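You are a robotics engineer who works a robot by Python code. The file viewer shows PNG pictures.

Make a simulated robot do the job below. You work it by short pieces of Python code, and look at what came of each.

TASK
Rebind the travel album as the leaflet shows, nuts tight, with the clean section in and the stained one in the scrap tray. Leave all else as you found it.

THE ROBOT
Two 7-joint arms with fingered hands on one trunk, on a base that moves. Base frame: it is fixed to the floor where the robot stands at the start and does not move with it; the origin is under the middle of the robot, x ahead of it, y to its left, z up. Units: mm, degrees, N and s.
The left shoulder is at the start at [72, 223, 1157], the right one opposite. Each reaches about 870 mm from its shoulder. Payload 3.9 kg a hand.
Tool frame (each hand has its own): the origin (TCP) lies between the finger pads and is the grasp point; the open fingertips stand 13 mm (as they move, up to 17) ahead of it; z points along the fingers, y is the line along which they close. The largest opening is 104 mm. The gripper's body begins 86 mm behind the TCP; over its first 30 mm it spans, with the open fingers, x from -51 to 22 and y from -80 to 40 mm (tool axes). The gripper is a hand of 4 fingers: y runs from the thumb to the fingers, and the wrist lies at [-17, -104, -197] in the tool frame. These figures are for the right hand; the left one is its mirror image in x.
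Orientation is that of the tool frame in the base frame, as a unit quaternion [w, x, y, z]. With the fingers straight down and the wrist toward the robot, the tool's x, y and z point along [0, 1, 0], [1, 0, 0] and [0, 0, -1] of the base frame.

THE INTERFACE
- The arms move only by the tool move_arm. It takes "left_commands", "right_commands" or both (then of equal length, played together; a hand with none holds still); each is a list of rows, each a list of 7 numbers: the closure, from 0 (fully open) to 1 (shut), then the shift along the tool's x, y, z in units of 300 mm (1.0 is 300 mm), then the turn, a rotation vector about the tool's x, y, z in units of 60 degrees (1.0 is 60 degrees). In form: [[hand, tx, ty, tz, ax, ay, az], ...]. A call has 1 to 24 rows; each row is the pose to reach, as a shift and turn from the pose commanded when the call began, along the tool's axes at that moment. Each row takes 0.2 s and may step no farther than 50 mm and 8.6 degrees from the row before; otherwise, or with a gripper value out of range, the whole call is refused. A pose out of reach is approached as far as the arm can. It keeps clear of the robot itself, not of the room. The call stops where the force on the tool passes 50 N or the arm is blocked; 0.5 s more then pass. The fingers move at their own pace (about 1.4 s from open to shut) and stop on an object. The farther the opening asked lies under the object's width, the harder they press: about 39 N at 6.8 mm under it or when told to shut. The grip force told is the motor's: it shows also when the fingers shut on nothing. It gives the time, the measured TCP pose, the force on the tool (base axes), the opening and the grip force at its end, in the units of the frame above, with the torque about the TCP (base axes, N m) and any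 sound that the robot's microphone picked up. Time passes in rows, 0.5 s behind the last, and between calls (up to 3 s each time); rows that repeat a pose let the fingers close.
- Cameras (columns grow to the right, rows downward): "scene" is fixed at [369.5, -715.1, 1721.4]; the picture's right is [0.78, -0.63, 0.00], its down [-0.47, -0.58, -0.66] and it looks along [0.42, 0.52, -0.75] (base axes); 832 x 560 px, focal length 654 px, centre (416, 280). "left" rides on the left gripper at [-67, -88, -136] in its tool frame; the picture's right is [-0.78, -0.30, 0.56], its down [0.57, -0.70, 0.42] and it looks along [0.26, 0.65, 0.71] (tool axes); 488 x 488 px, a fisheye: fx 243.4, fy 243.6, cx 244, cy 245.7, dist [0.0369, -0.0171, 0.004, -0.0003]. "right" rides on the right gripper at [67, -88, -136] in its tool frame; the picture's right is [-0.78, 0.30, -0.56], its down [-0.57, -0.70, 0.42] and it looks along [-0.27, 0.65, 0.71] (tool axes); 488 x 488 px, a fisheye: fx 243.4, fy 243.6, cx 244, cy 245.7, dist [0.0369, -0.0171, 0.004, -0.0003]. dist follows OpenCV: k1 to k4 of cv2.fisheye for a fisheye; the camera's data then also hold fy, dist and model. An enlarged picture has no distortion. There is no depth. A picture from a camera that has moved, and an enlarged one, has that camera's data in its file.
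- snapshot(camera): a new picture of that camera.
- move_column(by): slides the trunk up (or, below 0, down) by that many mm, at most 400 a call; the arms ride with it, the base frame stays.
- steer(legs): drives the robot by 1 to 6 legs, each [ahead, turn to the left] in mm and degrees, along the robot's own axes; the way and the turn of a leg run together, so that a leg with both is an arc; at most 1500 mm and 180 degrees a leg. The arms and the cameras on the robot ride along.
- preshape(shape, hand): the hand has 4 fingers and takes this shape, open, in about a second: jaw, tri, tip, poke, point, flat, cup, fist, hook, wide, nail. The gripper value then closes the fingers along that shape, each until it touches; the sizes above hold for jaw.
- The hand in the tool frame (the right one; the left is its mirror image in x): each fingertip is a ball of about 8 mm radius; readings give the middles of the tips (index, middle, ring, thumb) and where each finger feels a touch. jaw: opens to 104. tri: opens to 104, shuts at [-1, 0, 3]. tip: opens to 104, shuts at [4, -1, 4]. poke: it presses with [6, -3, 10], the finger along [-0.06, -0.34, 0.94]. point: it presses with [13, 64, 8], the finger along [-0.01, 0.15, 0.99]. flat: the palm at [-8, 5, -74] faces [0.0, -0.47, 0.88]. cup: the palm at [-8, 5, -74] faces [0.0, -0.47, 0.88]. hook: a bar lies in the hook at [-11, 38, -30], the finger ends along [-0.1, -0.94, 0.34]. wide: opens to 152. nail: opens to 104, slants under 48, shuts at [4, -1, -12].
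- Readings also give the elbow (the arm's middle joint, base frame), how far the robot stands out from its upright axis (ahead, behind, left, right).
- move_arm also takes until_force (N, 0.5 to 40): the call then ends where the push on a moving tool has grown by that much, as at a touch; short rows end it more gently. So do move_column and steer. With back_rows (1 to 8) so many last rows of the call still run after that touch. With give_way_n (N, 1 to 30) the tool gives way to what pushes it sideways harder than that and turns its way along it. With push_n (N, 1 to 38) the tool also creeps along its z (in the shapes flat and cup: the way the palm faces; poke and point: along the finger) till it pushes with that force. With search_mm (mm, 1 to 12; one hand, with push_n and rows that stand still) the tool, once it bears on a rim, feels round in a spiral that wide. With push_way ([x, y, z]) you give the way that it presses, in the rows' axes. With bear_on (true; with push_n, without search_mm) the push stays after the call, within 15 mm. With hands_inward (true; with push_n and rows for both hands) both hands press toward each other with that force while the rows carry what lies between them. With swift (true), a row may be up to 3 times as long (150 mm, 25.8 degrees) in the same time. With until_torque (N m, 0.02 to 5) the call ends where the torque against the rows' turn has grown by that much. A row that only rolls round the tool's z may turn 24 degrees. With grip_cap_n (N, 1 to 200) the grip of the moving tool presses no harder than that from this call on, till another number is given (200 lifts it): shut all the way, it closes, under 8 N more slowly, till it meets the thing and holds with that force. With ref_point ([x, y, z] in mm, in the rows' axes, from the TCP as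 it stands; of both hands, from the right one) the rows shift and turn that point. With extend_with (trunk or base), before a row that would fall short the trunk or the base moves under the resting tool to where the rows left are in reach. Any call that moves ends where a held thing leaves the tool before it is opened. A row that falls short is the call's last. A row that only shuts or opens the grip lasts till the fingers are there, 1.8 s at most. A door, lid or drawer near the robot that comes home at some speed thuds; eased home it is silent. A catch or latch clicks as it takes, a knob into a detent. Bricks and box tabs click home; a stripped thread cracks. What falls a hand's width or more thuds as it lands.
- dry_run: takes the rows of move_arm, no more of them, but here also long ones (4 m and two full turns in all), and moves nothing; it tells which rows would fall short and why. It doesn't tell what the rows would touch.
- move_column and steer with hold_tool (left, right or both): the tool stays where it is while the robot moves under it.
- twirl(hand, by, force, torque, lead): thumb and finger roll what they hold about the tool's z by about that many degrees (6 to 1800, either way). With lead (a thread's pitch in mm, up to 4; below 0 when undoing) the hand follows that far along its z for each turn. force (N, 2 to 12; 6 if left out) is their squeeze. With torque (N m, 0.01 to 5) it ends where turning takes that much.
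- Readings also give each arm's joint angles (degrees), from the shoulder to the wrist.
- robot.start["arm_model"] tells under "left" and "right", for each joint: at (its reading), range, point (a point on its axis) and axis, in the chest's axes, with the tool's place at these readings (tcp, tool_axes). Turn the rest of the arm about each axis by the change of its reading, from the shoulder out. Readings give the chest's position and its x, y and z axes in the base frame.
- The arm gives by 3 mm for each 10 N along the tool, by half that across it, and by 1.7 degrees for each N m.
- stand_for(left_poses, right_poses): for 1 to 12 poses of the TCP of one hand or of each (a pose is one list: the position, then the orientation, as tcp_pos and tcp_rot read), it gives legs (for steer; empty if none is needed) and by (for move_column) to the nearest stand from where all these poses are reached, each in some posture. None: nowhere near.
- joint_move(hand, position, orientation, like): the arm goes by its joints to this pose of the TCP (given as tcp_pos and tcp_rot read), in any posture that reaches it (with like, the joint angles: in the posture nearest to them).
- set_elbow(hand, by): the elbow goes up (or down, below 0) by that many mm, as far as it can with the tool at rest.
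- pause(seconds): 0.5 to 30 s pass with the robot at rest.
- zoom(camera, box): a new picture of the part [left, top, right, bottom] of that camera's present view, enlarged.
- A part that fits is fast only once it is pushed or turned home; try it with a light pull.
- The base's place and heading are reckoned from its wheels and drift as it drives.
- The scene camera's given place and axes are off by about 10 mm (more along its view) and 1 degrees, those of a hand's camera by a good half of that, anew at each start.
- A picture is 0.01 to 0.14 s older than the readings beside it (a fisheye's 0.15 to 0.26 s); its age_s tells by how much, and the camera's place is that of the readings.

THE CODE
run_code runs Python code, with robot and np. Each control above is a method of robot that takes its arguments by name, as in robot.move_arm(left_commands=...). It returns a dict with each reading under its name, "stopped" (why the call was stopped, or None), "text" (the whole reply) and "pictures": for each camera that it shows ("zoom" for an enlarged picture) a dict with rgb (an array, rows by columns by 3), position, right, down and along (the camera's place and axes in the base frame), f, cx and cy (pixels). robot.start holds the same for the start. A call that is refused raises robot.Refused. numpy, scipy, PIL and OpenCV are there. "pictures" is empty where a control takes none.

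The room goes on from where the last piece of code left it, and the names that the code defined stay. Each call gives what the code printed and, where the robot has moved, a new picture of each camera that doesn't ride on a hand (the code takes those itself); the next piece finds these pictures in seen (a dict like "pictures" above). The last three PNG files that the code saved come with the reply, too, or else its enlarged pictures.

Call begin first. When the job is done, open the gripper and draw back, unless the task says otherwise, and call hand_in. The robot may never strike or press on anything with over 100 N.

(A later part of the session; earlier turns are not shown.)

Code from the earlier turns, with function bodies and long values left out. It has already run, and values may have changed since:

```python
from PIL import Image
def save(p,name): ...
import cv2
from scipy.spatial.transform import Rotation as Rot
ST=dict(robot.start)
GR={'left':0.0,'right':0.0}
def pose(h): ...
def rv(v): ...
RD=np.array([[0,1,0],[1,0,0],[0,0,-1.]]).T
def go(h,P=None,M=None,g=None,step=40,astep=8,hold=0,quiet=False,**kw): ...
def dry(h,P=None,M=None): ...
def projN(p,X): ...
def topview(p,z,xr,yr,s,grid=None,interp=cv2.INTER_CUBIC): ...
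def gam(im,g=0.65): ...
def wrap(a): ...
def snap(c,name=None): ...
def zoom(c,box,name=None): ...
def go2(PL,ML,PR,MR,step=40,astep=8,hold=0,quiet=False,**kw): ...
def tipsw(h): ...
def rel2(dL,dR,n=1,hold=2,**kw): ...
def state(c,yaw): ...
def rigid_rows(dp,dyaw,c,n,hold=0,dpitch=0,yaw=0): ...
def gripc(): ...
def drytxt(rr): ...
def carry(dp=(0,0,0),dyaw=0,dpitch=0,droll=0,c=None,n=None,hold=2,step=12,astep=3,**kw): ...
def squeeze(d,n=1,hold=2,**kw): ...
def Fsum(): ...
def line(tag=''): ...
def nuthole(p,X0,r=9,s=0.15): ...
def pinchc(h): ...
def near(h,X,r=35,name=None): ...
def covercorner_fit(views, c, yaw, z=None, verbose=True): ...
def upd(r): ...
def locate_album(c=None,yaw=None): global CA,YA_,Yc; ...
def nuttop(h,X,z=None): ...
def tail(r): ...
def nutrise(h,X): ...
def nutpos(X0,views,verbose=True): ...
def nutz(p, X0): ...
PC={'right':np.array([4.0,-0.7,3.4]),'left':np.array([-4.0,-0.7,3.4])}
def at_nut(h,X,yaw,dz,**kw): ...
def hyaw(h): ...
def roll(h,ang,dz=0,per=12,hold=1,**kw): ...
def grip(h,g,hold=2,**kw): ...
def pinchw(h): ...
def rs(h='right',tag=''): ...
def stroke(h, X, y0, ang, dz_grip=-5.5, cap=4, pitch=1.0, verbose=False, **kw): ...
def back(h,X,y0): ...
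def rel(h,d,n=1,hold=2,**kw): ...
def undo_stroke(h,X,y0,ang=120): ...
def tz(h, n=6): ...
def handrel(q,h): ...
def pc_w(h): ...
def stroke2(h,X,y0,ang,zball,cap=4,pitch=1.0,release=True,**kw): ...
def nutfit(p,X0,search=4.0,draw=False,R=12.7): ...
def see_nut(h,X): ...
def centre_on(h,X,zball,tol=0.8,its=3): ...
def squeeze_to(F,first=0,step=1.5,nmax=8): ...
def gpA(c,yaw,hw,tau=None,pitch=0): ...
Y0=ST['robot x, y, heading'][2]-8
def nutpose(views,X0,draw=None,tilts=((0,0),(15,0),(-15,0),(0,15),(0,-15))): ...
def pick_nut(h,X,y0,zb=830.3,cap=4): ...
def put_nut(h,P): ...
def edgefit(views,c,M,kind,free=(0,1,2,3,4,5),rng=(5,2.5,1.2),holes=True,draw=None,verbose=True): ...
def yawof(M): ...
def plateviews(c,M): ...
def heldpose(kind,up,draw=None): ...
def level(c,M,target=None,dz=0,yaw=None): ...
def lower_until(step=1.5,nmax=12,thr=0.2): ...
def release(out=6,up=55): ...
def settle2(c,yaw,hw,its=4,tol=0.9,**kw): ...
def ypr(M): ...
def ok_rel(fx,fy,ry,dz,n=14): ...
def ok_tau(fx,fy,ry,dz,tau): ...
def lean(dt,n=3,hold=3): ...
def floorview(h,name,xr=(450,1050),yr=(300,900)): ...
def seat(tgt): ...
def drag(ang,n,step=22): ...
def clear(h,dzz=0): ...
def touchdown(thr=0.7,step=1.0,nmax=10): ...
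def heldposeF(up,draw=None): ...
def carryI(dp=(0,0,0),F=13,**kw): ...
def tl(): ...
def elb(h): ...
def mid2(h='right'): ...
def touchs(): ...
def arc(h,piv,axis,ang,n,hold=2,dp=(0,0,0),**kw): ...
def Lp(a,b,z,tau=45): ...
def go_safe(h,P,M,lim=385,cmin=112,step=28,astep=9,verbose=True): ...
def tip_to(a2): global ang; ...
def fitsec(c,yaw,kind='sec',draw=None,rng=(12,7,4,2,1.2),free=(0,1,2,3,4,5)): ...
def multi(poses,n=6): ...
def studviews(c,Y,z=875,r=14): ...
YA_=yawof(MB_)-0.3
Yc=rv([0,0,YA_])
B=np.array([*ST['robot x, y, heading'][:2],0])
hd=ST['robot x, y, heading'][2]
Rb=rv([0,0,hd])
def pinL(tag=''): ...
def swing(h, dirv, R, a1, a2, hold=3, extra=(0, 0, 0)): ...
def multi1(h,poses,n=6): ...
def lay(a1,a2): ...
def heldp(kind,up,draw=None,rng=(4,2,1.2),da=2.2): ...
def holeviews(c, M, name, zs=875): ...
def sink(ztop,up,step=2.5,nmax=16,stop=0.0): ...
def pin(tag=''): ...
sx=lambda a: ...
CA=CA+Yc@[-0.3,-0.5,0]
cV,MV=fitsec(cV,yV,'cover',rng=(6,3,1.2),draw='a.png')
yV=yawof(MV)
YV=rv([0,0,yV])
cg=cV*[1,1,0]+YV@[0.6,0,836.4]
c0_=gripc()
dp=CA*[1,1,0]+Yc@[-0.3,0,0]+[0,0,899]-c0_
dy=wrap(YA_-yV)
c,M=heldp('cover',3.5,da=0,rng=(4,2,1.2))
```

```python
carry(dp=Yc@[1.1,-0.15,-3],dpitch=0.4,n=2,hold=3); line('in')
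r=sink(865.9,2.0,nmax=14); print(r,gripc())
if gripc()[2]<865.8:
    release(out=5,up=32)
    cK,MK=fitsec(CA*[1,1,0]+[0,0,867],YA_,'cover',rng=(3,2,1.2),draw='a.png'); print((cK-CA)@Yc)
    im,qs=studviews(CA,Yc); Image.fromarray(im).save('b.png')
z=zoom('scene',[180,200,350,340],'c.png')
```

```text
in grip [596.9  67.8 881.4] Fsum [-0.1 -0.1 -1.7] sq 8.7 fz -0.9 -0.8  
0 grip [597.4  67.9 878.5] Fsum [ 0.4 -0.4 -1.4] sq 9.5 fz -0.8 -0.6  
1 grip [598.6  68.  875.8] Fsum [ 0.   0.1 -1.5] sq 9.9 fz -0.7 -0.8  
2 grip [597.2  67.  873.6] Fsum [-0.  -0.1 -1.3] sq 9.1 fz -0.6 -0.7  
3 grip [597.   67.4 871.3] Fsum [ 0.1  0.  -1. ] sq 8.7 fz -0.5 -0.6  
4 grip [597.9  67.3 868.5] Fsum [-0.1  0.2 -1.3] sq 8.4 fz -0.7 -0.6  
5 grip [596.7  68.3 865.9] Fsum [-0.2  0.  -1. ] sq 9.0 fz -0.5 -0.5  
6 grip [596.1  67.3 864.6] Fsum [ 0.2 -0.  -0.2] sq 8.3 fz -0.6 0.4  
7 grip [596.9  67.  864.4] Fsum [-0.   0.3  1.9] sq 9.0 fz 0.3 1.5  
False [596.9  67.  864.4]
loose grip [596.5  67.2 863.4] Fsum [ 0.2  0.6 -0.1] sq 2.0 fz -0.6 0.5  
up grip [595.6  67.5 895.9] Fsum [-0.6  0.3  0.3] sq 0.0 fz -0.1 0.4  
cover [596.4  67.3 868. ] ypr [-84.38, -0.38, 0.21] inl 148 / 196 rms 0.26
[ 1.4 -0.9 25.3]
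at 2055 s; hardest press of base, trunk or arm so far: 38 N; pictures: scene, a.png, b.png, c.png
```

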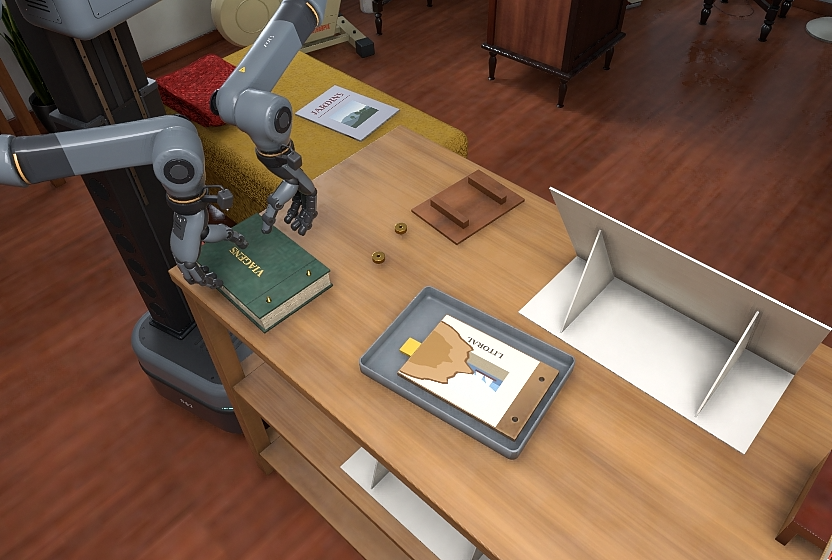

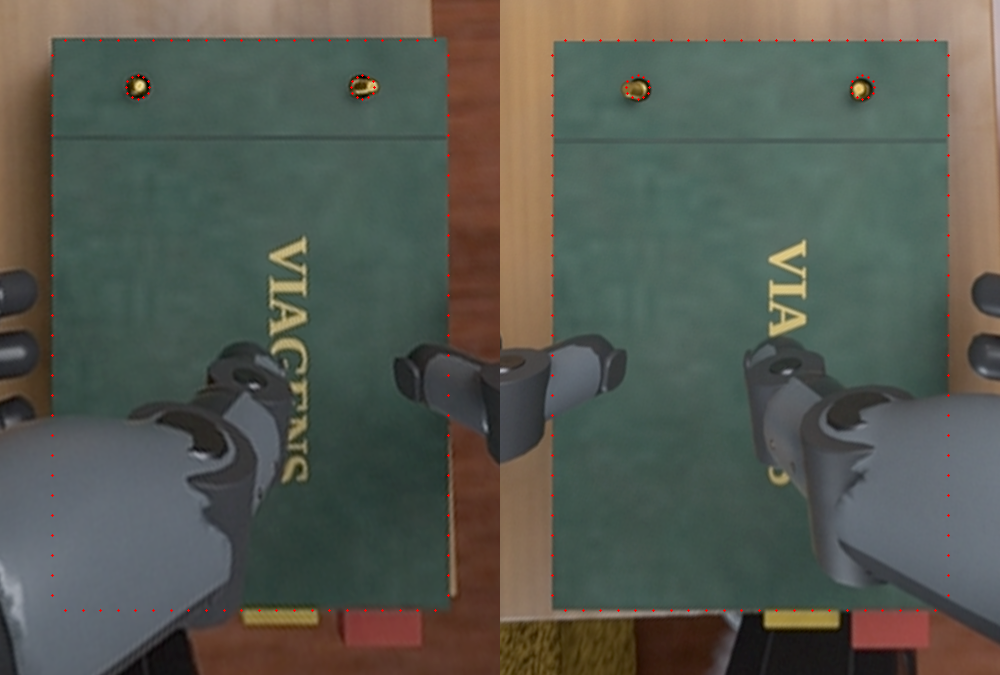

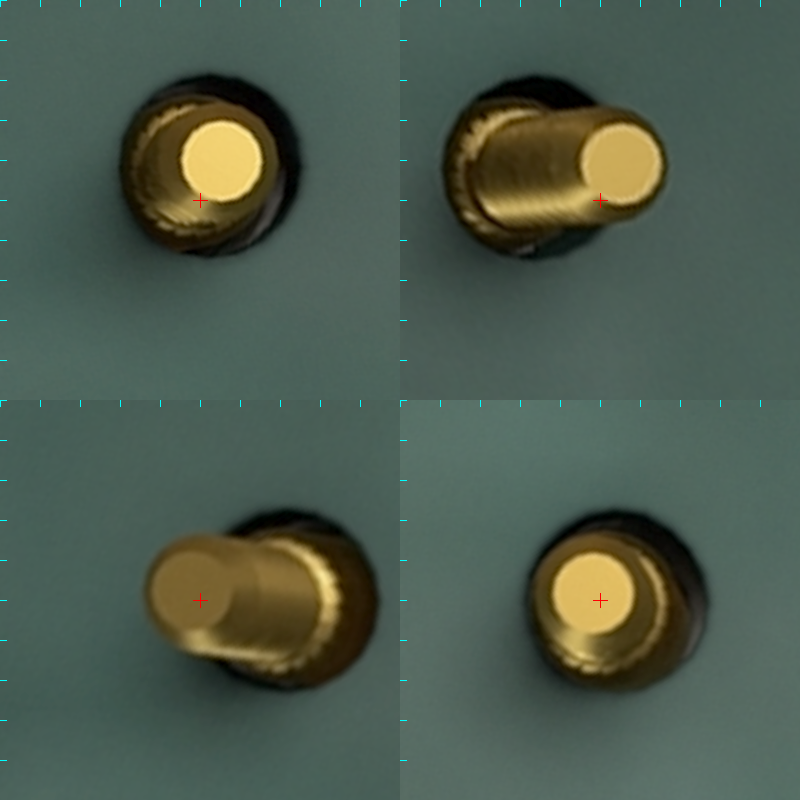

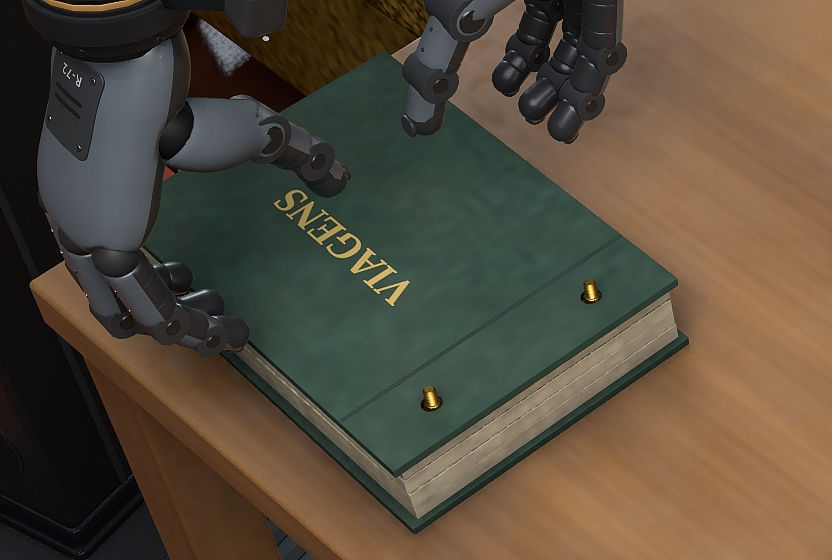

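```python
import inspect
print(PC, Y0, GR)
for h in ['left','right']:
    print(h,pose(h))
print(B,Rb,hd,CA,YA_,Yc)
```

```text
{'right': array([ 4. , -0.7,  3.4]), 'left': array([-4. , -0.7,  3.4])} -78.2 {'left': 0.4, 'right': 0.4}
left (array([658.3,  60.6, 919.9]), array([[-0.1,  0.8, -0.6],
       [ 1. ,  0.1, -0.1],
       [ 0. , -0.6, -0.8]]))
right (array([536.8,  49.9, 917.3]), array([[ 0.1, -0.8,  0.5],
       [-1. , -0. ,  0. ],
       [-0. , -0.5, -0.8]]))
[600.8 538.7   0. ] [[ 0.4  0.9  0. ]
 [-0.9  0.4 -0. ]
 [-0.   0.   1. ]] -68.7 [597.2  68.8 842.7] -84.33801026854114 [[ 0.1  1.   0. ]
 [-1.   0.1 -0. ]
 [-0.   0.   1. ]]
at 2055 s; hardest press of base, trunk or arm so far: 38 N; pictures: none, as the robot has not moved
```

```python
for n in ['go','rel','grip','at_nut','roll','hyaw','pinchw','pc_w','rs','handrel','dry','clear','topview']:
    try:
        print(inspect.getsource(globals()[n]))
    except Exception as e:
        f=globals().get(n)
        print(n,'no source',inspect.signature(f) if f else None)
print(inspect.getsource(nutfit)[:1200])
print({k:ST[k] for k in ST if 'joint' in k or 'elbow' in k})
save(snap('scene'),'sc.png')
```

```text
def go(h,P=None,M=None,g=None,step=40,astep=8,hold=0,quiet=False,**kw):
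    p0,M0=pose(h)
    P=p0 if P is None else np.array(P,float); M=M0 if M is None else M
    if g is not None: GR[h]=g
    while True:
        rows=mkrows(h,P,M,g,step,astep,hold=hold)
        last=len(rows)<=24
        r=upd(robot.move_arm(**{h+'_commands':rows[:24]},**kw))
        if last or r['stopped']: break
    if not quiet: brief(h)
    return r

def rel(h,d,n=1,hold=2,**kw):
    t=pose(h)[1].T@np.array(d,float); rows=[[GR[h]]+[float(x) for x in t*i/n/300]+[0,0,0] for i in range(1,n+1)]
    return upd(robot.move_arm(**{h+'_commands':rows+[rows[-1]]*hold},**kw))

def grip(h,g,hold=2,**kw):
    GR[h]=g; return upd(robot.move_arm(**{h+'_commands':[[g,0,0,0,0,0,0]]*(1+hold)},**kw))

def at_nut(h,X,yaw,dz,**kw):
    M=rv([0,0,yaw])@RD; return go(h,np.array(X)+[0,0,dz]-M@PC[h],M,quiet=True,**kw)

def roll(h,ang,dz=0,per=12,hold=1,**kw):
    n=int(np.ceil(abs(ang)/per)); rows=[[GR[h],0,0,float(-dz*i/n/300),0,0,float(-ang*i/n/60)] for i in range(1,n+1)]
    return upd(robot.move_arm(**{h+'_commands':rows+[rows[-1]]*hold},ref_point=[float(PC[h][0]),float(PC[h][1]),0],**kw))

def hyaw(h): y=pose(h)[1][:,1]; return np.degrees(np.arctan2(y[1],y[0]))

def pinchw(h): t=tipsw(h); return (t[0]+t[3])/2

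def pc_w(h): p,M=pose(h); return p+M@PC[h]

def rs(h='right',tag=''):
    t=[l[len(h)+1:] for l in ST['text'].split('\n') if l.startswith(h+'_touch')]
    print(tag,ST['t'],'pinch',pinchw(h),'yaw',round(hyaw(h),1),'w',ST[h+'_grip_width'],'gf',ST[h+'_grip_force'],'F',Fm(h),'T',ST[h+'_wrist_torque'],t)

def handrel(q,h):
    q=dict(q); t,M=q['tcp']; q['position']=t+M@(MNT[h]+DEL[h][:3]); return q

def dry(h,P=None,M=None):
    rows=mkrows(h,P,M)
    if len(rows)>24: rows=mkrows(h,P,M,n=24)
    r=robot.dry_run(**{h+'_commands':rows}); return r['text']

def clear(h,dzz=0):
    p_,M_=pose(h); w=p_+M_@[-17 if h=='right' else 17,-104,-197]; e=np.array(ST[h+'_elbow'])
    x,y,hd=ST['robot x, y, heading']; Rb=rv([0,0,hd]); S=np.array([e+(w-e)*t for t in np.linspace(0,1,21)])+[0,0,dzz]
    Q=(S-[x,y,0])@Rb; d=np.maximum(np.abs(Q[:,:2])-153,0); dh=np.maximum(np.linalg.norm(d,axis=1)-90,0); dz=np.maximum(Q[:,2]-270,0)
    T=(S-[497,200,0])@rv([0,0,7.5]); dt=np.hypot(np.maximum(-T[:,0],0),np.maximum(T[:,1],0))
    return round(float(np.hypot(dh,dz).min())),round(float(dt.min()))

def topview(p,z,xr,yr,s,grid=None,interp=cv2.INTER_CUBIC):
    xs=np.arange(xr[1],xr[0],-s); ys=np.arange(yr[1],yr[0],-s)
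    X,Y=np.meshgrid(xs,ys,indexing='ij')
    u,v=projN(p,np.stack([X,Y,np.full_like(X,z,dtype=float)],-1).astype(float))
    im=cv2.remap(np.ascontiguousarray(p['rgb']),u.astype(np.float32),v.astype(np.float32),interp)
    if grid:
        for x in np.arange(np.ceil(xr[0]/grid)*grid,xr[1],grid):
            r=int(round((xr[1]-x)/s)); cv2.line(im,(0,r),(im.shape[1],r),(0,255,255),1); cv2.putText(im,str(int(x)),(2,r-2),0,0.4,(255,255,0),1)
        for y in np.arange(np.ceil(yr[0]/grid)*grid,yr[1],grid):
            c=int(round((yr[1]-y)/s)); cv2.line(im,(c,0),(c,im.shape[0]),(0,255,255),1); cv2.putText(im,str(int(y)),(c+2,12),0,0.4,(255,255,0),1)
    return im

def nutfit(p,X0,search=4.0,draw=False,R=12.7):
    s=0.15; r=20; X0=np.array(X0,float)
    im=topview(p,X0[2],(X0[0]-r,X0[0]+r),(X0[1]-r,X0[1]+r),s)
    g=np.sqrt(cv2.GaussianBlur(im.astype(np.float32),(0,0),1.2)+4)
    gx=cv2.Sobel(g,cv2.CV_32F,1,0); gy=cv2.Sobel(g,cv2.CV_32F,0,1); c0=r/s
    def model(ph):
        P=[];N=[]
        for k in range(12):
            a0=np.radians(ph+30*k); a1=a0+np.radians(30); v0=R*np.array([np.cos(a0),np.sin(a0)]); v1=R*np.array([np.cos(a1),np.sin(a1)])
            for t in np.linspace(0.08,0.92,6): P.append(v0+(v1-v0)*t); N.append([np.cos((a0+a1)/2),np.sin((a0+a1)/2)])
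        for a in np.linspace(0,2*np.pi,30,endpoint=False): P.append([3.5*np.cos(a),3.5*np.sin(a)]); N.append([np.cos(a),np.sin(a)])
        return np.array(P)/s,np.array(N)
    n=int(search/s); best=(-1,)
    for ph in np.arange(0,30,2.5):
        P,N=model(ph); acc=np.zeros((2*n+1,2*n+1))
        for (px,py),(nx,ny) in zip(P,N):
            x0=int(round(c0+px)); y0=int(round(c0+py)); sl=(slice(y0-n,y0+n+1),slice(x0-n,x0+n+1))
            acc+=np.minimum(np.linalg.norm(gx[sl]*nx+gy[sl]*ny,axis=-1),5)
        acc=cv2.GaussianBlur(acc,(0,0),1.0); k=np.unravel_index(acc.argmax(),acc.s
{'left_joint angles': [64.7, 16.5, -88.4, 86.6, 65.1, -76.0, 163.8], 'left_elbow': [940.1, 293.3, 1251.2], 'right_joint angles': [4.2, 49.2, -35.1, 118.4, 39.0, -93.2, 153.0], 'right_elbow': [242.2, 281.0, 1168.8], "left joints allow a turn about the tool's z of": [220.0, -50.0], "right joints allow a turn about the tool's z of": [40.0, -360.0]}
at 2055 s; hardest press of base, trunk or arm so far: 38 N; pictures: sc.png
```

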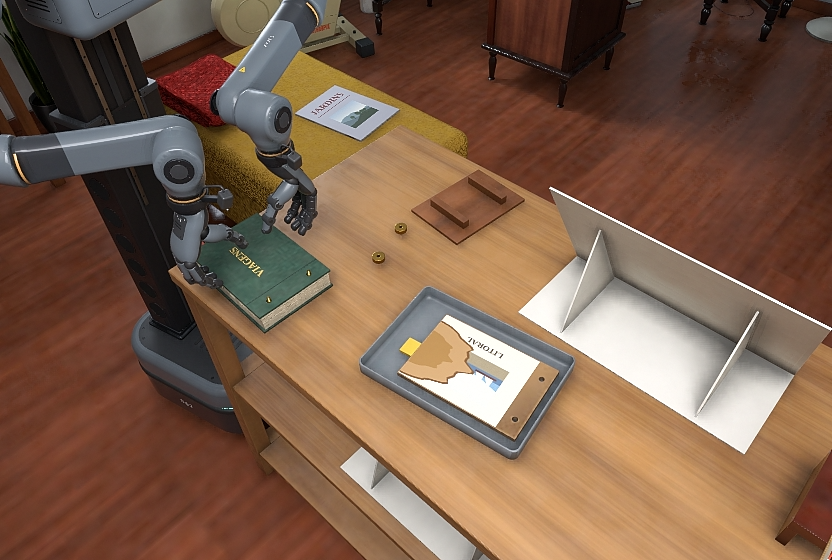

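```python
r=rel2([0,0,70],[0,0,70],n=4,hold=1) if False else None
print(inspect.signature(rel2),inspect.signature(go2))
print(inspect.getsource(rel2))
rel('left',[0,0,70],n=3,hold=1); rel('right',[0,0,70],n=3,hold=1)
PL,ML,PR,MR=gpA(B+Rb@[520,230,960],hd+8,80)
print(PL,pose('left')[0]); print(dry('left',PL+[0,0,30],ML))
```

```text
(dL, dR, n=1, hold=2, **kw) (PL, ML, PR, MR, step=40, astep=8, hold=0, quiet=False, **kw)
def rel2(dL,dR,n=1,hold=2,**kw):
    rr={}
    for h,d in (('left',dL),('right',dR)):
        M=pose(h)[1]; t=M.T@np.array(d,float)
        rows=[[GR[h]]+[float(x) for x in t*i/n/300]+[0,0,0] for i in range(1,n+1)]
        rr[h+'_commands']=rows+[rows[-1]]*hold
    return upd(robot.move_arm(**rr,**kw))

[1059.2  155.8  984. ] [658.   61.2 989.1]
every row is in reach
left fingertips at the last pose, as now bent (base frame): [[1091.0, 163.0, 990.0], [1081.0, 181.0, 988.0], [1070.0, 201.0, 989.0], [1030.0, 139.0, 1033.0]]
at 2057 s; hardest press of base, trunk or arm so far: 38 N; pictures: scene
```

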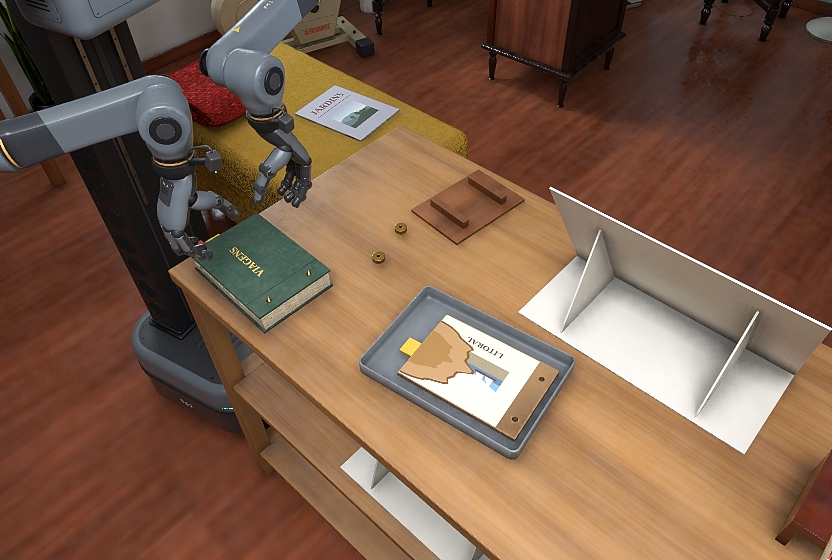

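```python
go('left',PL+[0,0,30],ML,hold=1)
print('elb L',ST['left_elbow'])
M=rv([0,0,hd-10])@RD
print(dry('right',[600,0,1000],M))
```

```text
left t 2060.0 pos [1058.8  156.3 1014. ] z [-0.44, -0.33, -0.83] y [0.72, 0.42, -0.55] F [-0.1, 0.3, 0.2] T [-0.01, -0.02, 0.0] w 63.9 gf 0.2 stop None
elb L [1127.6, 511.0, 1370.1]
every row is in reach
right fingertips at the last pose, as now bent (base frame): [[618.0, -37.0, 997.0], [597.0, -41.0, 996.0], [576.0, -45.0, 1000.0], [593.0, 39.0, 997.0]]
at 2060 s; hardest press of base, trunk or arm so far: 38 N; pictures: scene
```

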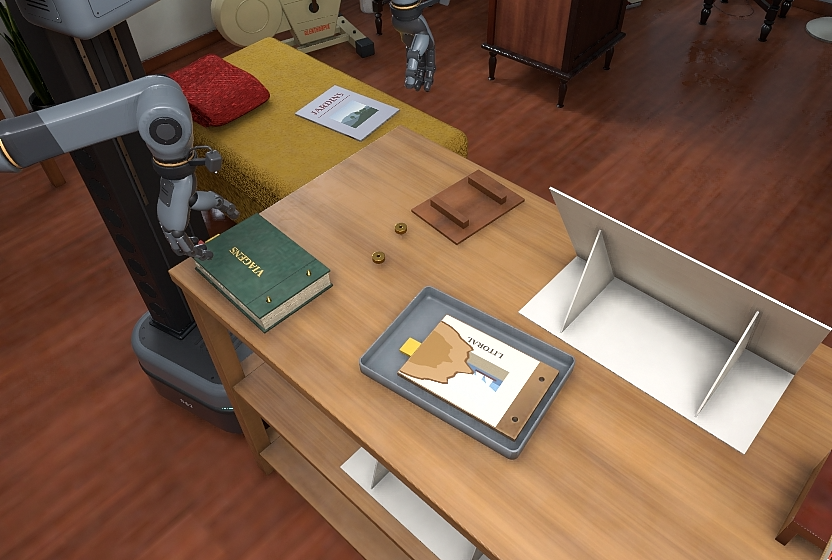

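```python
go('right',[600,0,1000],M,hold=1)
upd(robot.preshape(shape='tip',hand='right')); GR['right']=0
grip('right',0.6,hold=2,grip_cap_n=4)
print(ST['right_joint angles'],ST['right_elbow'],ST["right joints allow a turn about the tool's z of"],hyaw('right'),ST['right_grip_width'])
for nm,X in (('sL',[651.3,-22.3,880]),('sR',[561.8,-31.2,880]),('n1',[877,-2,833]),('n2',[794,-40,833])):
    for yw in (-190,-170,-150,-130,-100,-70,-40,-20,0,20):
        Mx=rv([0,0,yw])@RD; t=dry('right',np.array(X)-Mx@PC['right'],Mx)
        print(nm,yw,t.split('\n')[0][:110])
```

```text
right t 2062.9 pos [ 600.7    0.5 1001.5] z [-0.0, -0.0, -1.0] y [0.2, -0.98, 0.0] F [-0.5, -0.2, -0.1] T [-0.02, -0.02, -0.03] w 62.4 gf 0.0 stop None
[26.3, 65.5, -60.5, 125.6, 14.9, -70.6, 85.2] [233.4, 200.4, 1253.4] [90.0, -60.0] -78.74968850291309 40.1
sL -190 every row is in reach
sL -170 every row is in reach
sL -150 every row is in reach
sL -130 every row is in reach
sL -100 every row is in reach
sL -70 every row is in reach
sL -40 every row is in reach
sL -20 every row is in reach
sL 0 every row is in reach
sL 20 every row is in reach
sR -190 every row is in reach
sR -170 every row is in reach
sR -150 every row is in reach
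sR -130 every row is in reach
sR -100 every row is in reach
sR -70 every row is in reach
sR -40 every row is in reach
sR -20 every row is in reach
sR 0 every row is in reach
sR 20 every row is in reach
n1 -190 right hand would fall short: row 11, 12, 13, 14 (row 11: the arm is stretched; short by 22.0 mm and 7.0 degree
n1 -170 right hand would fall short: row 10, 11, 12 (row 10: the arm would meet the robot's body; short by 20.0 mm and
n1 -150 right hand would fall short: row 8, 9 (row 8: the arm is stretched; short by 19.0 mm and 4.0 degrees; the last
n1 -130 right hand would fall short: row 8 (row 8: the arm is stretched; short by 30.0 mm and 5.0 degrees; the last po
n1 -100 every row is in reach
n1 -70 every row is in reach
n1 -40 every row is in reach
n1 -20 every row is in reach
n1 0 every row is in reach
n1 20 right hand would fall short: row 13 (row 13: the arm is stretched; short by 15.0 mm and 5.0 degrees; the last 
n2 -190 right hand would fall short: row 12, 13, 14 (row 12: the arm is stretched; short by 16.0 mm and 7.0 degrees; t
n2 -170 right hand would fall short: row 11, 12 (row 11: the arm is stretched; short by 15.0 mm and 5.0 degrees; the l
n2 -150 right hand would fall short: row 9 (row 9: the arm is stretched; short by 17.0 mm and 5.0 degrees; the last po
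n2 -130 every row is in reach
n2 -100 every row is in reach
n2 -70 every row is in reach
n2 -40 every row is in reach
n2 -20 every row is in reach
n2 0 every row is in reach
n2 20 every row is in reach
at 2066 s; hardest press of base, trunk or arm so far: 38 N; pictures: scene
```

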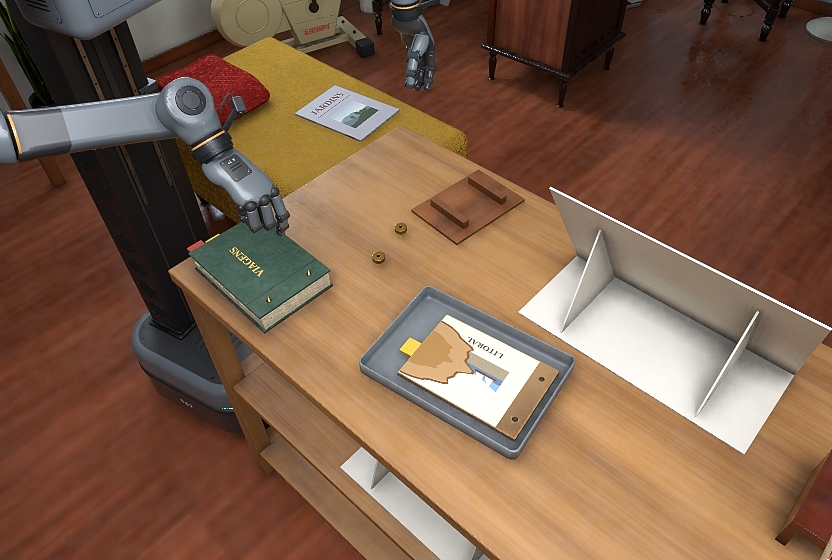

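```python
h='right'
N2=np.array([794,-40,833.5]); N1=np.array([877,-2,833.5])
at_nut(h,N2,-60,120,step=35,hold=0); at_nut(h,N2,-60,45,step=25,hold=3)
p=handrel(near(h,N2,40),h); X2,sc,ph,im=nutfit(p,N2,search=4.0,draw=True); print(X2,sc,ph)
tv=topview(p,833.5,(N2[0]-35,N2[0]+35),(N2[1]-35,N2[1]+35),0.13,10)
Image.fromarray(gam(tv)).save('tv.png'); Image.fromarray(im).save('nf.png'); save(snap(h),'r.png')
print(ST['right_joint angles'],ST['right_elbow'])
```

```text
[791.9 -42.4 833.5] 4.903446134466122 15.0
[42.4, 28.9, -74.0, 78.0, 14.7, -49.7, 71.3] [412.5, 163.2, 1183.9]
at 2069 s; hardest press of base, trunk or arm so far: 38 N; pictures: scene, tv.png, nf.png, r.png
```

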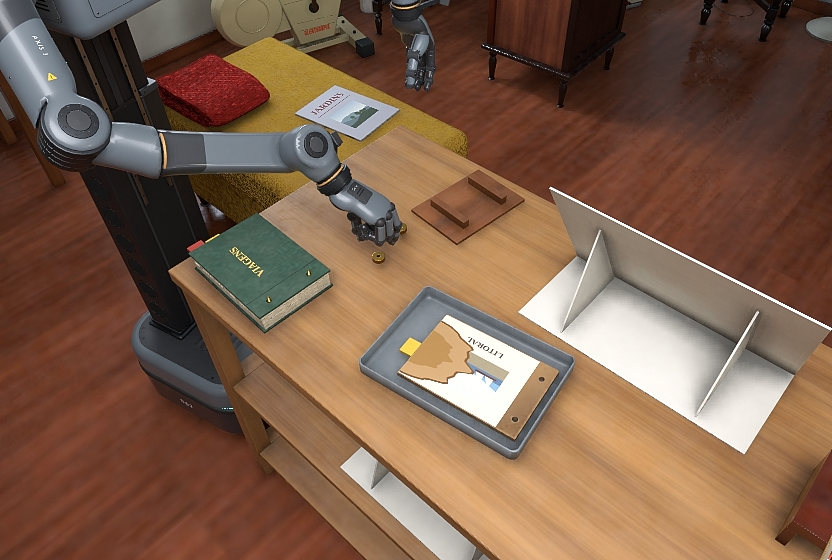

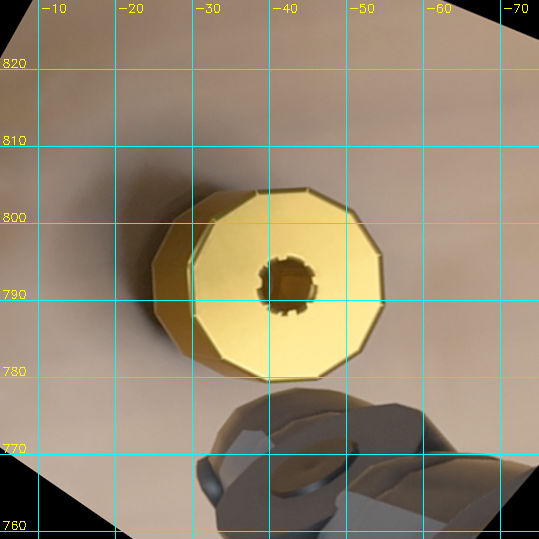

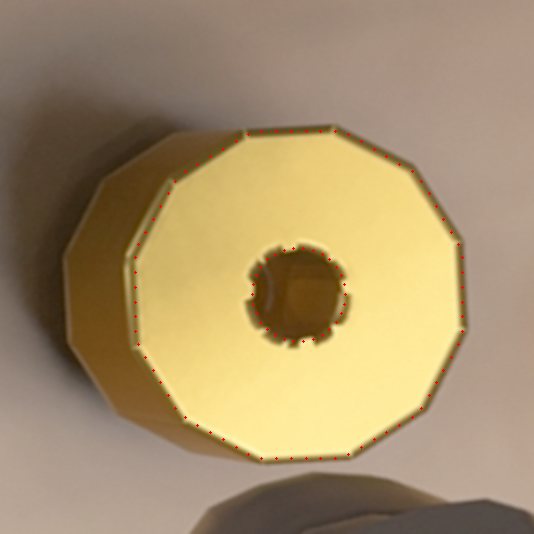

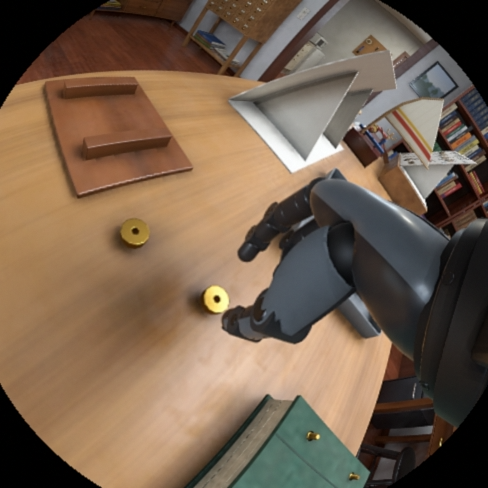

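```python
import linecache
ks=list(linecache.cache.keys()); print(len(ks),ks[:5],ks[-5:])
print(put_nut.__code__.co_filename)
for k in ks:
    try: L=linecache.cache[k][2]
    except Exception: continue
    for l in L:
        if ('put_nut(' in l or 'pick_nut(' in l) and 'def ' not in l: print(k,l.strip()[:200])
```

```text
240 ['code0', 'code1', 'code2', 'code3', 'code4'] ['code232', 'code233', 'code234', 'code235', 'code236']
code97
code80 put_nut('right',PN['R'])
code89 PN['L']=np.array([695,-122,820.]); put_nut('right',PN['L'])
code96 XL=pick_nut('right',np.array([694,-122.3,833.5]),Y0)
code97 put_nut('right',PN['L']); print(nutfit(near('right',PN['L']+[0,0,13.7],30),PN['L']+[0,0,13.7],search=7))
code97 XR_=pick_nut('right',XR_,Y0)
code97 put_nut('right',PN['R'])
at 2069 s; hardest press of base, trunk or arm so far: 38 N; pictures: none, as the robot has not moved
```

```python
XR_=pick_nut('right',X2,-60)
rel('right',[0,0,12],n=4,hold=0); rel('right',[0,0,55],n=3,hold=3); rs()
z1=near('right',pinchw('right'),30); save(z1,'a.png')
x,s=nutpose([handrel(z1,'right')],pinchw('right')+[0,0,3],draw='b.png'); print(x,s,x[:3]-pinchw('right'))
```

```text
around 2074.6 pinch [792.3 -39.8 829.3] yaw -60.0 w 40.1 gf 0.1 F [-0.2 -0.   1.1] T [-0.04, 0.02, -0.02] ['touch: [[13.1, 29.1, 12.5], -, -, -]']
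shut 2076.3 pinch [792.  -40.6 829.8] yaw -60.0 w 16.3 gf 4.1 F [ 0.1 -0.2  0.5] T [-0.04, 0.01, -0.02] ['touch: [[6.6, 10.4, 5.4], -, -, [2.2, -13.6, 3.6]]']
 2078.8 pinch [791.7 -39.  896.7] yaw -60.0 w 16.0 gf 3.9 F [-0.6  0.1 -0.5] T [-0.02, -0.03, -0.04] ['touch: [[6.1, 11.1, 5.0], -, -, [2.1, -13.9, 3.3]]']
[791.7 -40.2 899.   -2.4   0.8  14.7] 0.6923796351829677 [-0.1 -1.2  2.4]
at 2079 s; hardest press of base, trunk or arm so far: 38 N; pictures: scene, a.png, b.png
```

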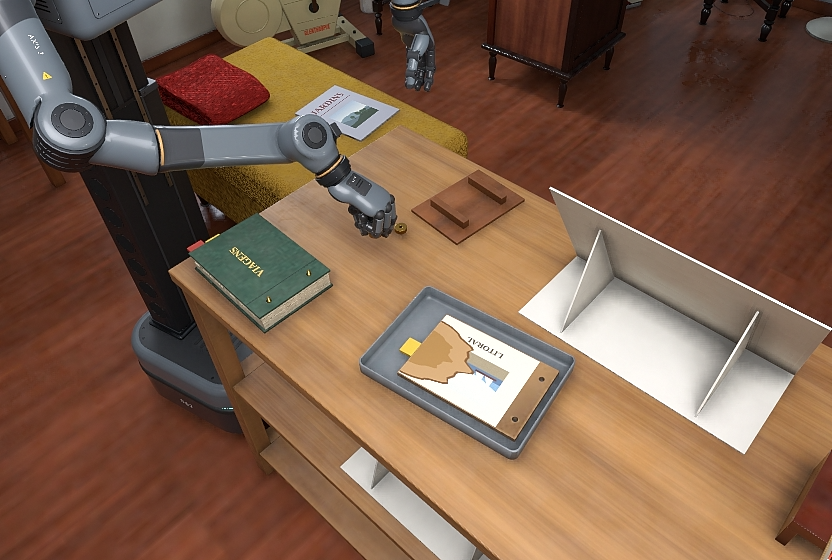

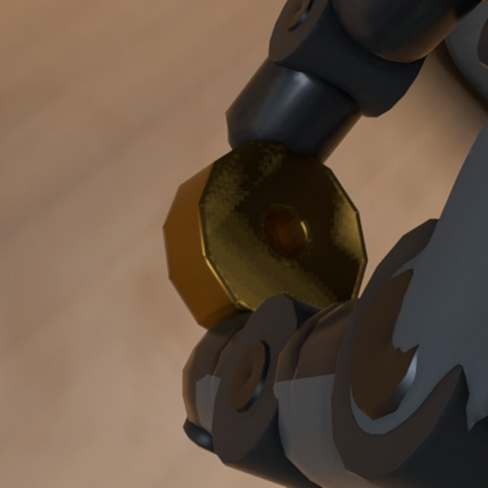

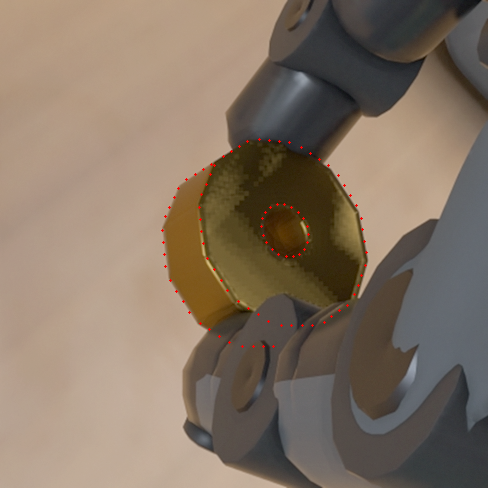

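```python
SR=np.array([561.8,-31.2,875.]); SL=np.array([651.3,-22.3,875.])
rel('right',[0,0,25],n=2,hold=0)
at_nut('right',SR,-60,45,step=20,hold=2); rs()
print(ST['right_joint angles'],ST['right_elbow'])
def lookpose(S,az,dist=150,z=925,tilt=35):
    # left hand east of the stud, fingers pointing toward it and down
    yaw=az+180
    M=rv([0,0,yaw])@rv([0,-tilt,0])@RD
    cam=M@np.array([-67,-88,-136.]); u=np.array([np.cos(np.radians(az)),np.sin(np.radians(az)),0]); v=np.array([-u[1],u[0],0])
    P=S+u*dist-v*(cam@v); P[2]=z
    return P,M,P+cam,P+M@[17,-104,-197]
for az in (0,10,20):
  for tl in (20,35):
    P,M,c,w=lookpose(SR,az,tilt=tl); print(az,tl,P,c,w,M[:,2],dry('left',P,M).split('\n')[0][:150])
```

```text
2082.5 pinch [561.  -30.2 920.4] yaw -59.9 w 16.0 gf 4.7 F [ 0.   0.1 -0.3] T [0.03, 0.0, -0.01] ['touch: [[6.2, 11.5, 4.9], -, -, [1.8, -13.9, 3.0]]']
[24.7, 70.2, -65.8, 111.0, 15.7, -39.2, 69.4] [219.2, 207.2, 1265.6]
0 20 [711.8 -98.2 925. ] [ 841.   -31.2 1022.7] [ 876.9 -115.2 1074.5] [-0.3  0.  -0.9] left hand would fall short: row 8, 9, 10, 11, 12, 13, 14, 15, 16, 17, 18, 19, 20 (row 8: joint 5, 7 at its end (1 is at the shoulder); short by 7.0 mm
0 35 [711.8 -98.2 925. ] [861.9 -31.2 985.9] [ 910.  -115.2 1026.7] [-0.6  0.  -0.8] left hand would fall short: row 9, 10, 11, 12, 13, 14, 15, 16, 17, 18, 19, 20 (row 9: joint 5, 7 at its end (1 is at the shoulder); short by 11.0 mm a
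10 20 [721.2 -71.1 925. ] [ 836.8   17.3 1022.7] [ 886.7  -59.2 1074.5] [-0.3 -0.1 -0.9] left hand would fall short: row 8, 9, 10, 11, 12, 13, 14, 15, 16, 17, 18, 19, 20, 21 (row 8: joint 5, 7 at its end (1 is at the shoulder); short by 3.
10 35 [721.2 -71.1 925. ] [857.3  20.9 985.9] [ 919.3  -53.5 1026.7] [-0.6 -0.1 -0.8] left hand would fall short: row 9, 10, 11, 12, 13, 14, 15, 16, 17, 18, 19, 20, 21 (row 9: joint 5, 7 at its end (1 is at the shoulder); short by 8.0 m
20 20 [725.7 -42.9 925. ] [ 824.2   64.3 1022.7] [ 886.6   -2.4 1074.5] [-0.3 -0.1 -0.9] left hand would fall short: row 9, 10, 11, 12, 13, 14, 15, 16, 17, 18, 19, 20, 21, 22 (row 9: joint 5, 7 at its end (1 is at the shoulder); short by 1
20 35 [725.7 -42.9 925. ] [843.8  71.4 985.9] [ 917.7    9.  1026.7] [-0.5 -0.2 -0.8] left hand would fall short: row 9, 10, 11, 12, 13, 14, 15, 16, 17, 18, 19, 20, 21, 22 (row 9: joint 5, 7 at its end (1 is at the shoulder); short by 3
at 2083 s; hardest press of base, trunk or arm so far: 38 N; pictures: scene
```

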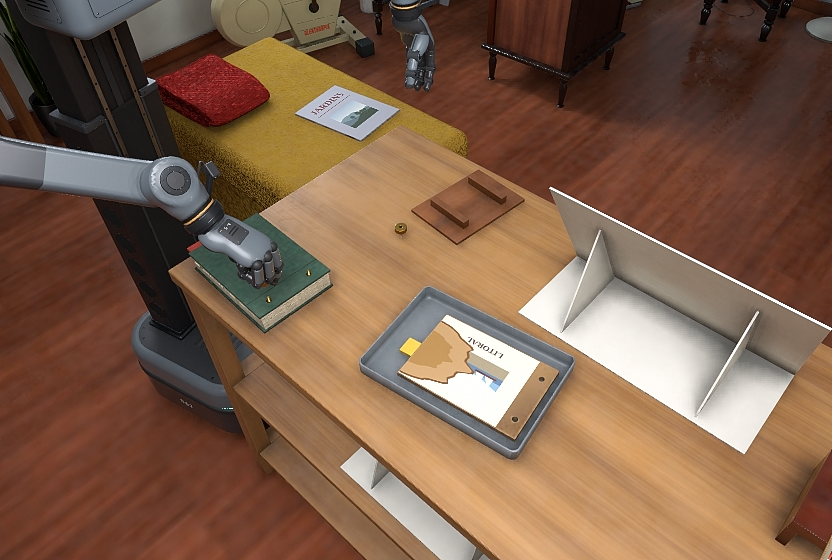

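```python
print(ST['left_joint angles'],pose('left'))
P,M,c,w=lookpose(SR,10,tilt=35); print(dry('left',P,M))
def campose(Cpos,target,roll_,off=(0,0)):
    # left tool pose that puts the camera at Cpos looking at target
    al=np.array([0.26,0.65,0.71]); al/=np.linalg.norm(al); d=target-Cpos; d=d/np.linalg.norm(d)
    M0=pose('left')[1]; a0=M0@al; ax=np.cross(a0,d); R=Rot.from_rotvec(ax/np.linalg.norm(ax)*np.arccos(a0@d)).as_matrix()
    M=rv(d*roll_)@R@M0; return Cpos-M@np.array([-67,-88,-136.]),M
for rl in (-90,-60,-30,0,30,60):
    P,M=campose(np.array([860,20,975.]),SR,rl); print(rl,P,'wrist',P+M@[17,-104,-197],dry('left',P,M).split('\n')[0][:170])
```

```text
[55.3, 81.3, -77.6, 116.4, 74.2, -67.9, 152.7] (array([1059.3,  156.5, 1013.6]), array([[-0.5,  0.7, -0.4],
       [ 0.8,  0.4, -0.3],
       [-0.1, -0.5, -0.8]]))
left hand would fall short: row 9, 10, 11, 12, 13, 14, 15, 16, 17, 18, 19, 20, 21 (row 9: joint 5, 7 at its end (1 is at the shoulder); short by 8.0 mm and 3.0 degrees; the last pose is in reach with the trunk moved by -150.0 mm; with extend_with the robot looks for a place from which the rows are in reach)
left fingertips at the last pose, as now bent (base frame): [[688.0, -67.0, 942.0], [691.0, -88.0, 943.0], [696.0, -109.0, 945.0], [753.0, -66.0, 898.0]]
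-90 [704.2 -42.5 924.6] wrist [ 865.5   -9.6 1075.6] left hand would fall short: row 10, 11, 12, 13, 14, 15 (row 10: joint 5, 7 at its end (1 is at the shoulder); short by 25.0 mm and 7.0 degrees; another posture of the arm
-60 [697.8 -37.  940.9] wrist [ 856.    41.3 1077.8] left hand would fall short: row 12 (row 12: joint 5, 7 at its end (1 is at the shoulder); short by 12.0 mm and 3.0 degrees; another posture of the arm reaches the last po
-30 [691.8 -23.5 951.8] wrist [ 855.7   87.8 1055.1] every row is in reach
0 [687.8  -5.8 954.6] wrist [ 864.4  117.6 1013.6] every row is in reach
30 [687.   11.4 948.4] wrist [880.1 122.6 964.5] every row is in reach
60 [689.4  23.5 934.8] wrist [898.3 101.5 920.9] every row is in reach
at 2083 s; hardest press of base, trunk or arm so far: 38 N; pictures: scene
```

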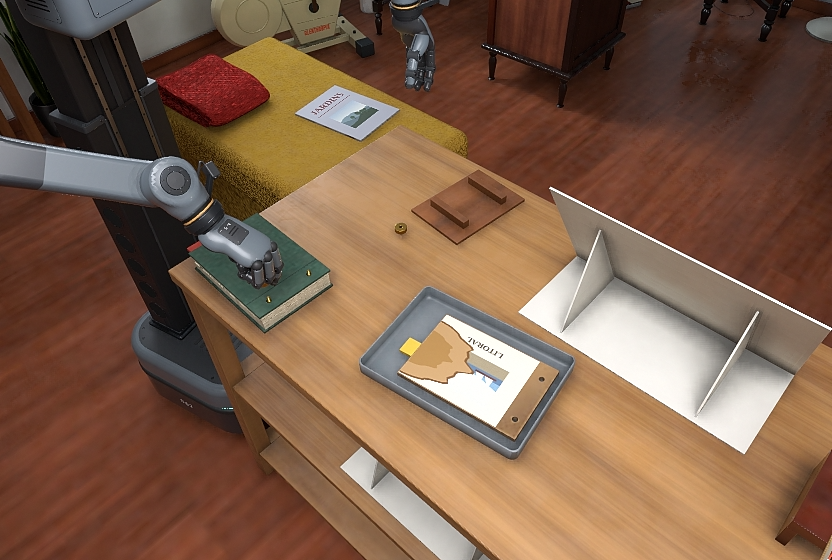

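```python
P,M=campose(np.array([895,15,955.]),SR,-15); print(P,dry('left',P,M))
go('left',P+[30,0,45],M,step=30); go('left',P,M,step=20,hold=1)
print(ST['left_elbow'],tipsw('left'))
rel('right',[0,0,899-pc_w('right')[2]],n=4,hold=3); rs()
T=SR+[0,0,10]
zl=near('left',T,30); zr=near('right',T,30)
Image.fromarray(np.hstack([gam(z['rgb']) for z in (zl,zr)])).save('a.png')
```

```text
[722.6 -16.3 949. ] every row is in reach
left fingertips at the last pose, as now bent (base frame): [[705.0, -9.0, 914.0], [694.0, 2.0, 927.0], [684.0, 16.0, 942.0], [744.0, -35.0, 977.0]]
left t 2085.4 pos [754.1 -18.5 993.8] z [-0.65, -0.75, 0.09] y [-0.56, 0.4, -0.73] F [0.4, -0.3, 0.5] T [-0.01, -0.02, -0.02] w 63.9 gf 0.0 stop None
left t 2086.7 pos [720.9 -14.  947.3] z [-0.65, -0.75, 0.09] y [-0.56, 0.41, -0.72] F [0.1, 0.4, 0.5] T [-0.01, 0.01, -0.01] w 63.9 gf 0.1 stop None
[995.2, 404.5, 1172.4] [[702.8  -7.  913. ]
 [690.5   4.6 927.4]
 [682.   17.8 942.1]
 [742.  -32.5 976.6]]
 2088.1 pinch [559.2 -31.3 896.3] yaw -59.9 w 15.9 gf 4.2 F [-0.2 -0.1 -0.6] T [0.0, 0.04, 0.02] ['touch: [[5.5, 10.0, 4.2], -, -, [1.7, -14.5, 2.6]]']
at 2088 s; hardest press of base, trunk or arm so far: 38 N; pictures: scene, a.png
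```

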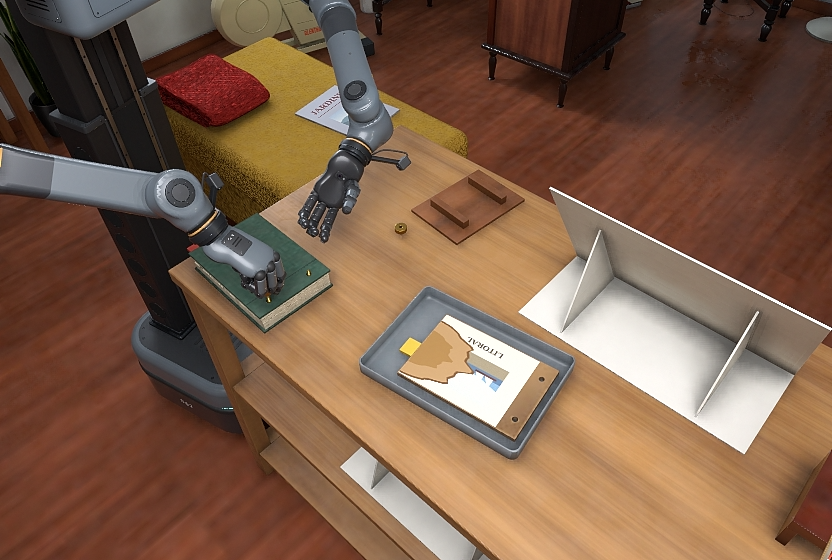

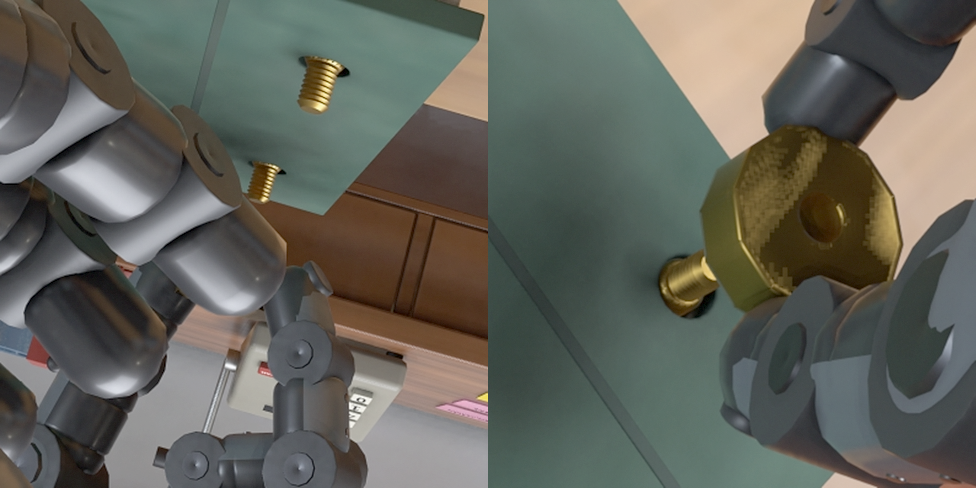

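```python
grip('left',0.9,hold=2)
def side(h,T,r=22,s=0.09,p=None):
    # rectified vertical-plane view through T, upright; returns image, picture, horizontal axis
    if p is None: p=near(h,T,r+8)
    d=(T-p['position'])*[1,1,0]; d/=np.linalg.norm(d); u=np.array([d[1],-d[0],0])
    aa=np.arange(-r,r,s); A_,Z_=np.meshgrid(aa,-aa); W=T+A_[...,None]*u+Z_[...,None]*[0,0,1]; uu,vv=projN(p,W)
    im=cv2.remap(np.ascontiguousarray(p['rgb']),uu.astype(np.float32),vv.astype(np.float32),cv2.INTER_CUBIC); im=gam(im,0.75).copy(); n=len(aa)
    for k in range(-20,21,2):
        j=int(round((k+r)/s)); L=12 if k%10==0 else 6
        cv2.line(im,(j,0),(j,L),(0,255,255),1); cv2.line(im,(0,j),(L,j),(0,255,255),1)
    j=int(round(r/s)); im[::6,j]=(255,0,0)
    return im,p,u
T=SR+[0,0,8]
il,pl,ul=side('left',T); ir,pr,ur=side('right',T); print(ul,ur)
Image.fromarray(np.hstack([il,ir])).save('a.png')
```

```text
[-0.2  1.   0. ] [-1.  0.  0.]
at 2090 s; hardest press of base, trunk or arm so far: 38 N; pictures: scene, a.png
```

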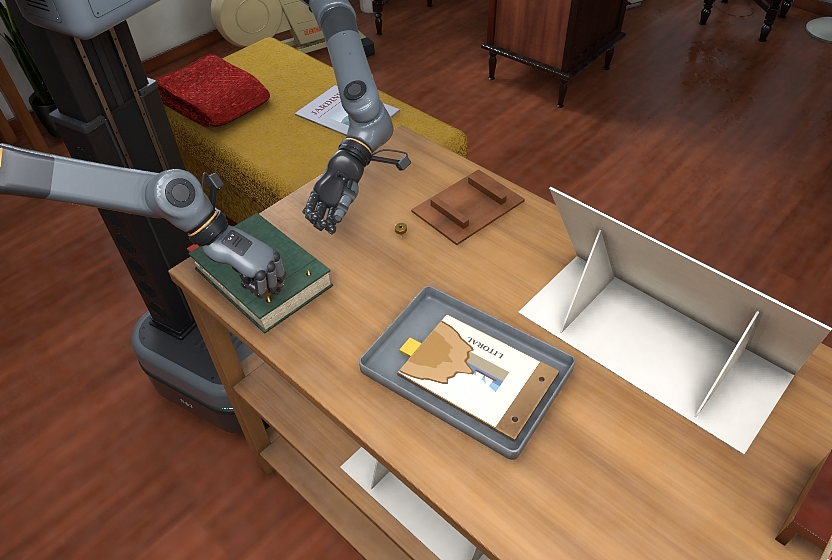

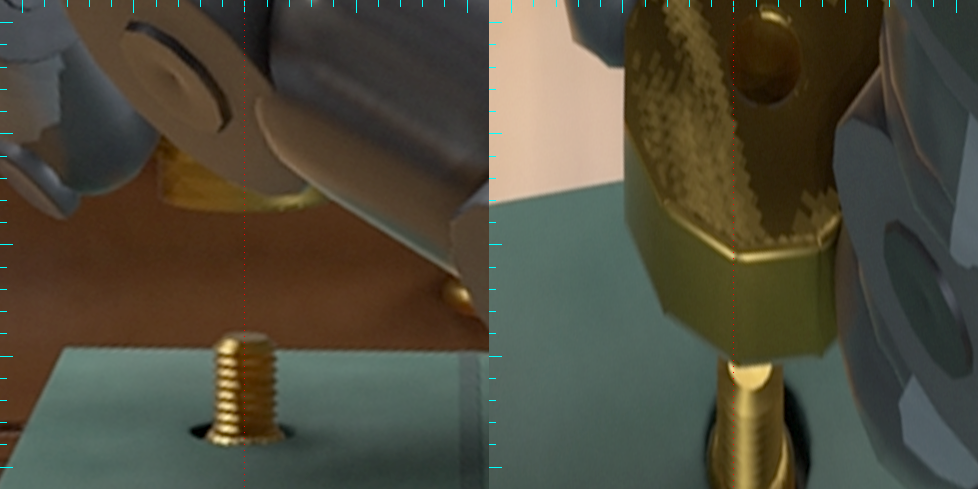

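```python
p_,M_=pose('left'); Cc=p_+M_@np.array([-67,-88,-136.])
R_=rv([0,0,-9])@rv([0,8,0]); print(Cc+R_@(p_-Cc),p_)
go('left',Cc+R_@(p_-Cc),R_@M_,step=20,astep=5,hold=2)
il,pl,ul=side('left',T); ir,pr,ur=side('right',T); print(ul,ur)
Image.fromarray(np.hstack([il,ir])).save('a.png')
```

```text
[718.9  12.8 971.2] [720.9 -14.4 947.2]
left t 2091.2 pos [719.2  12.5 972.1] z [-0.75, -0.64, 0.17] y [-0.58, 0.51, -0.64] F [0.0, 0.2, 0.0] T [0.0, 0.03, -0.01] w 9.1 gf 0.1 stop None
[-0.2  1.   0. ] [-1.  0.  0.]
at 2091 s; hardest press of base, trunk or arm so far: 38 N; pictures: scene, a.png
```

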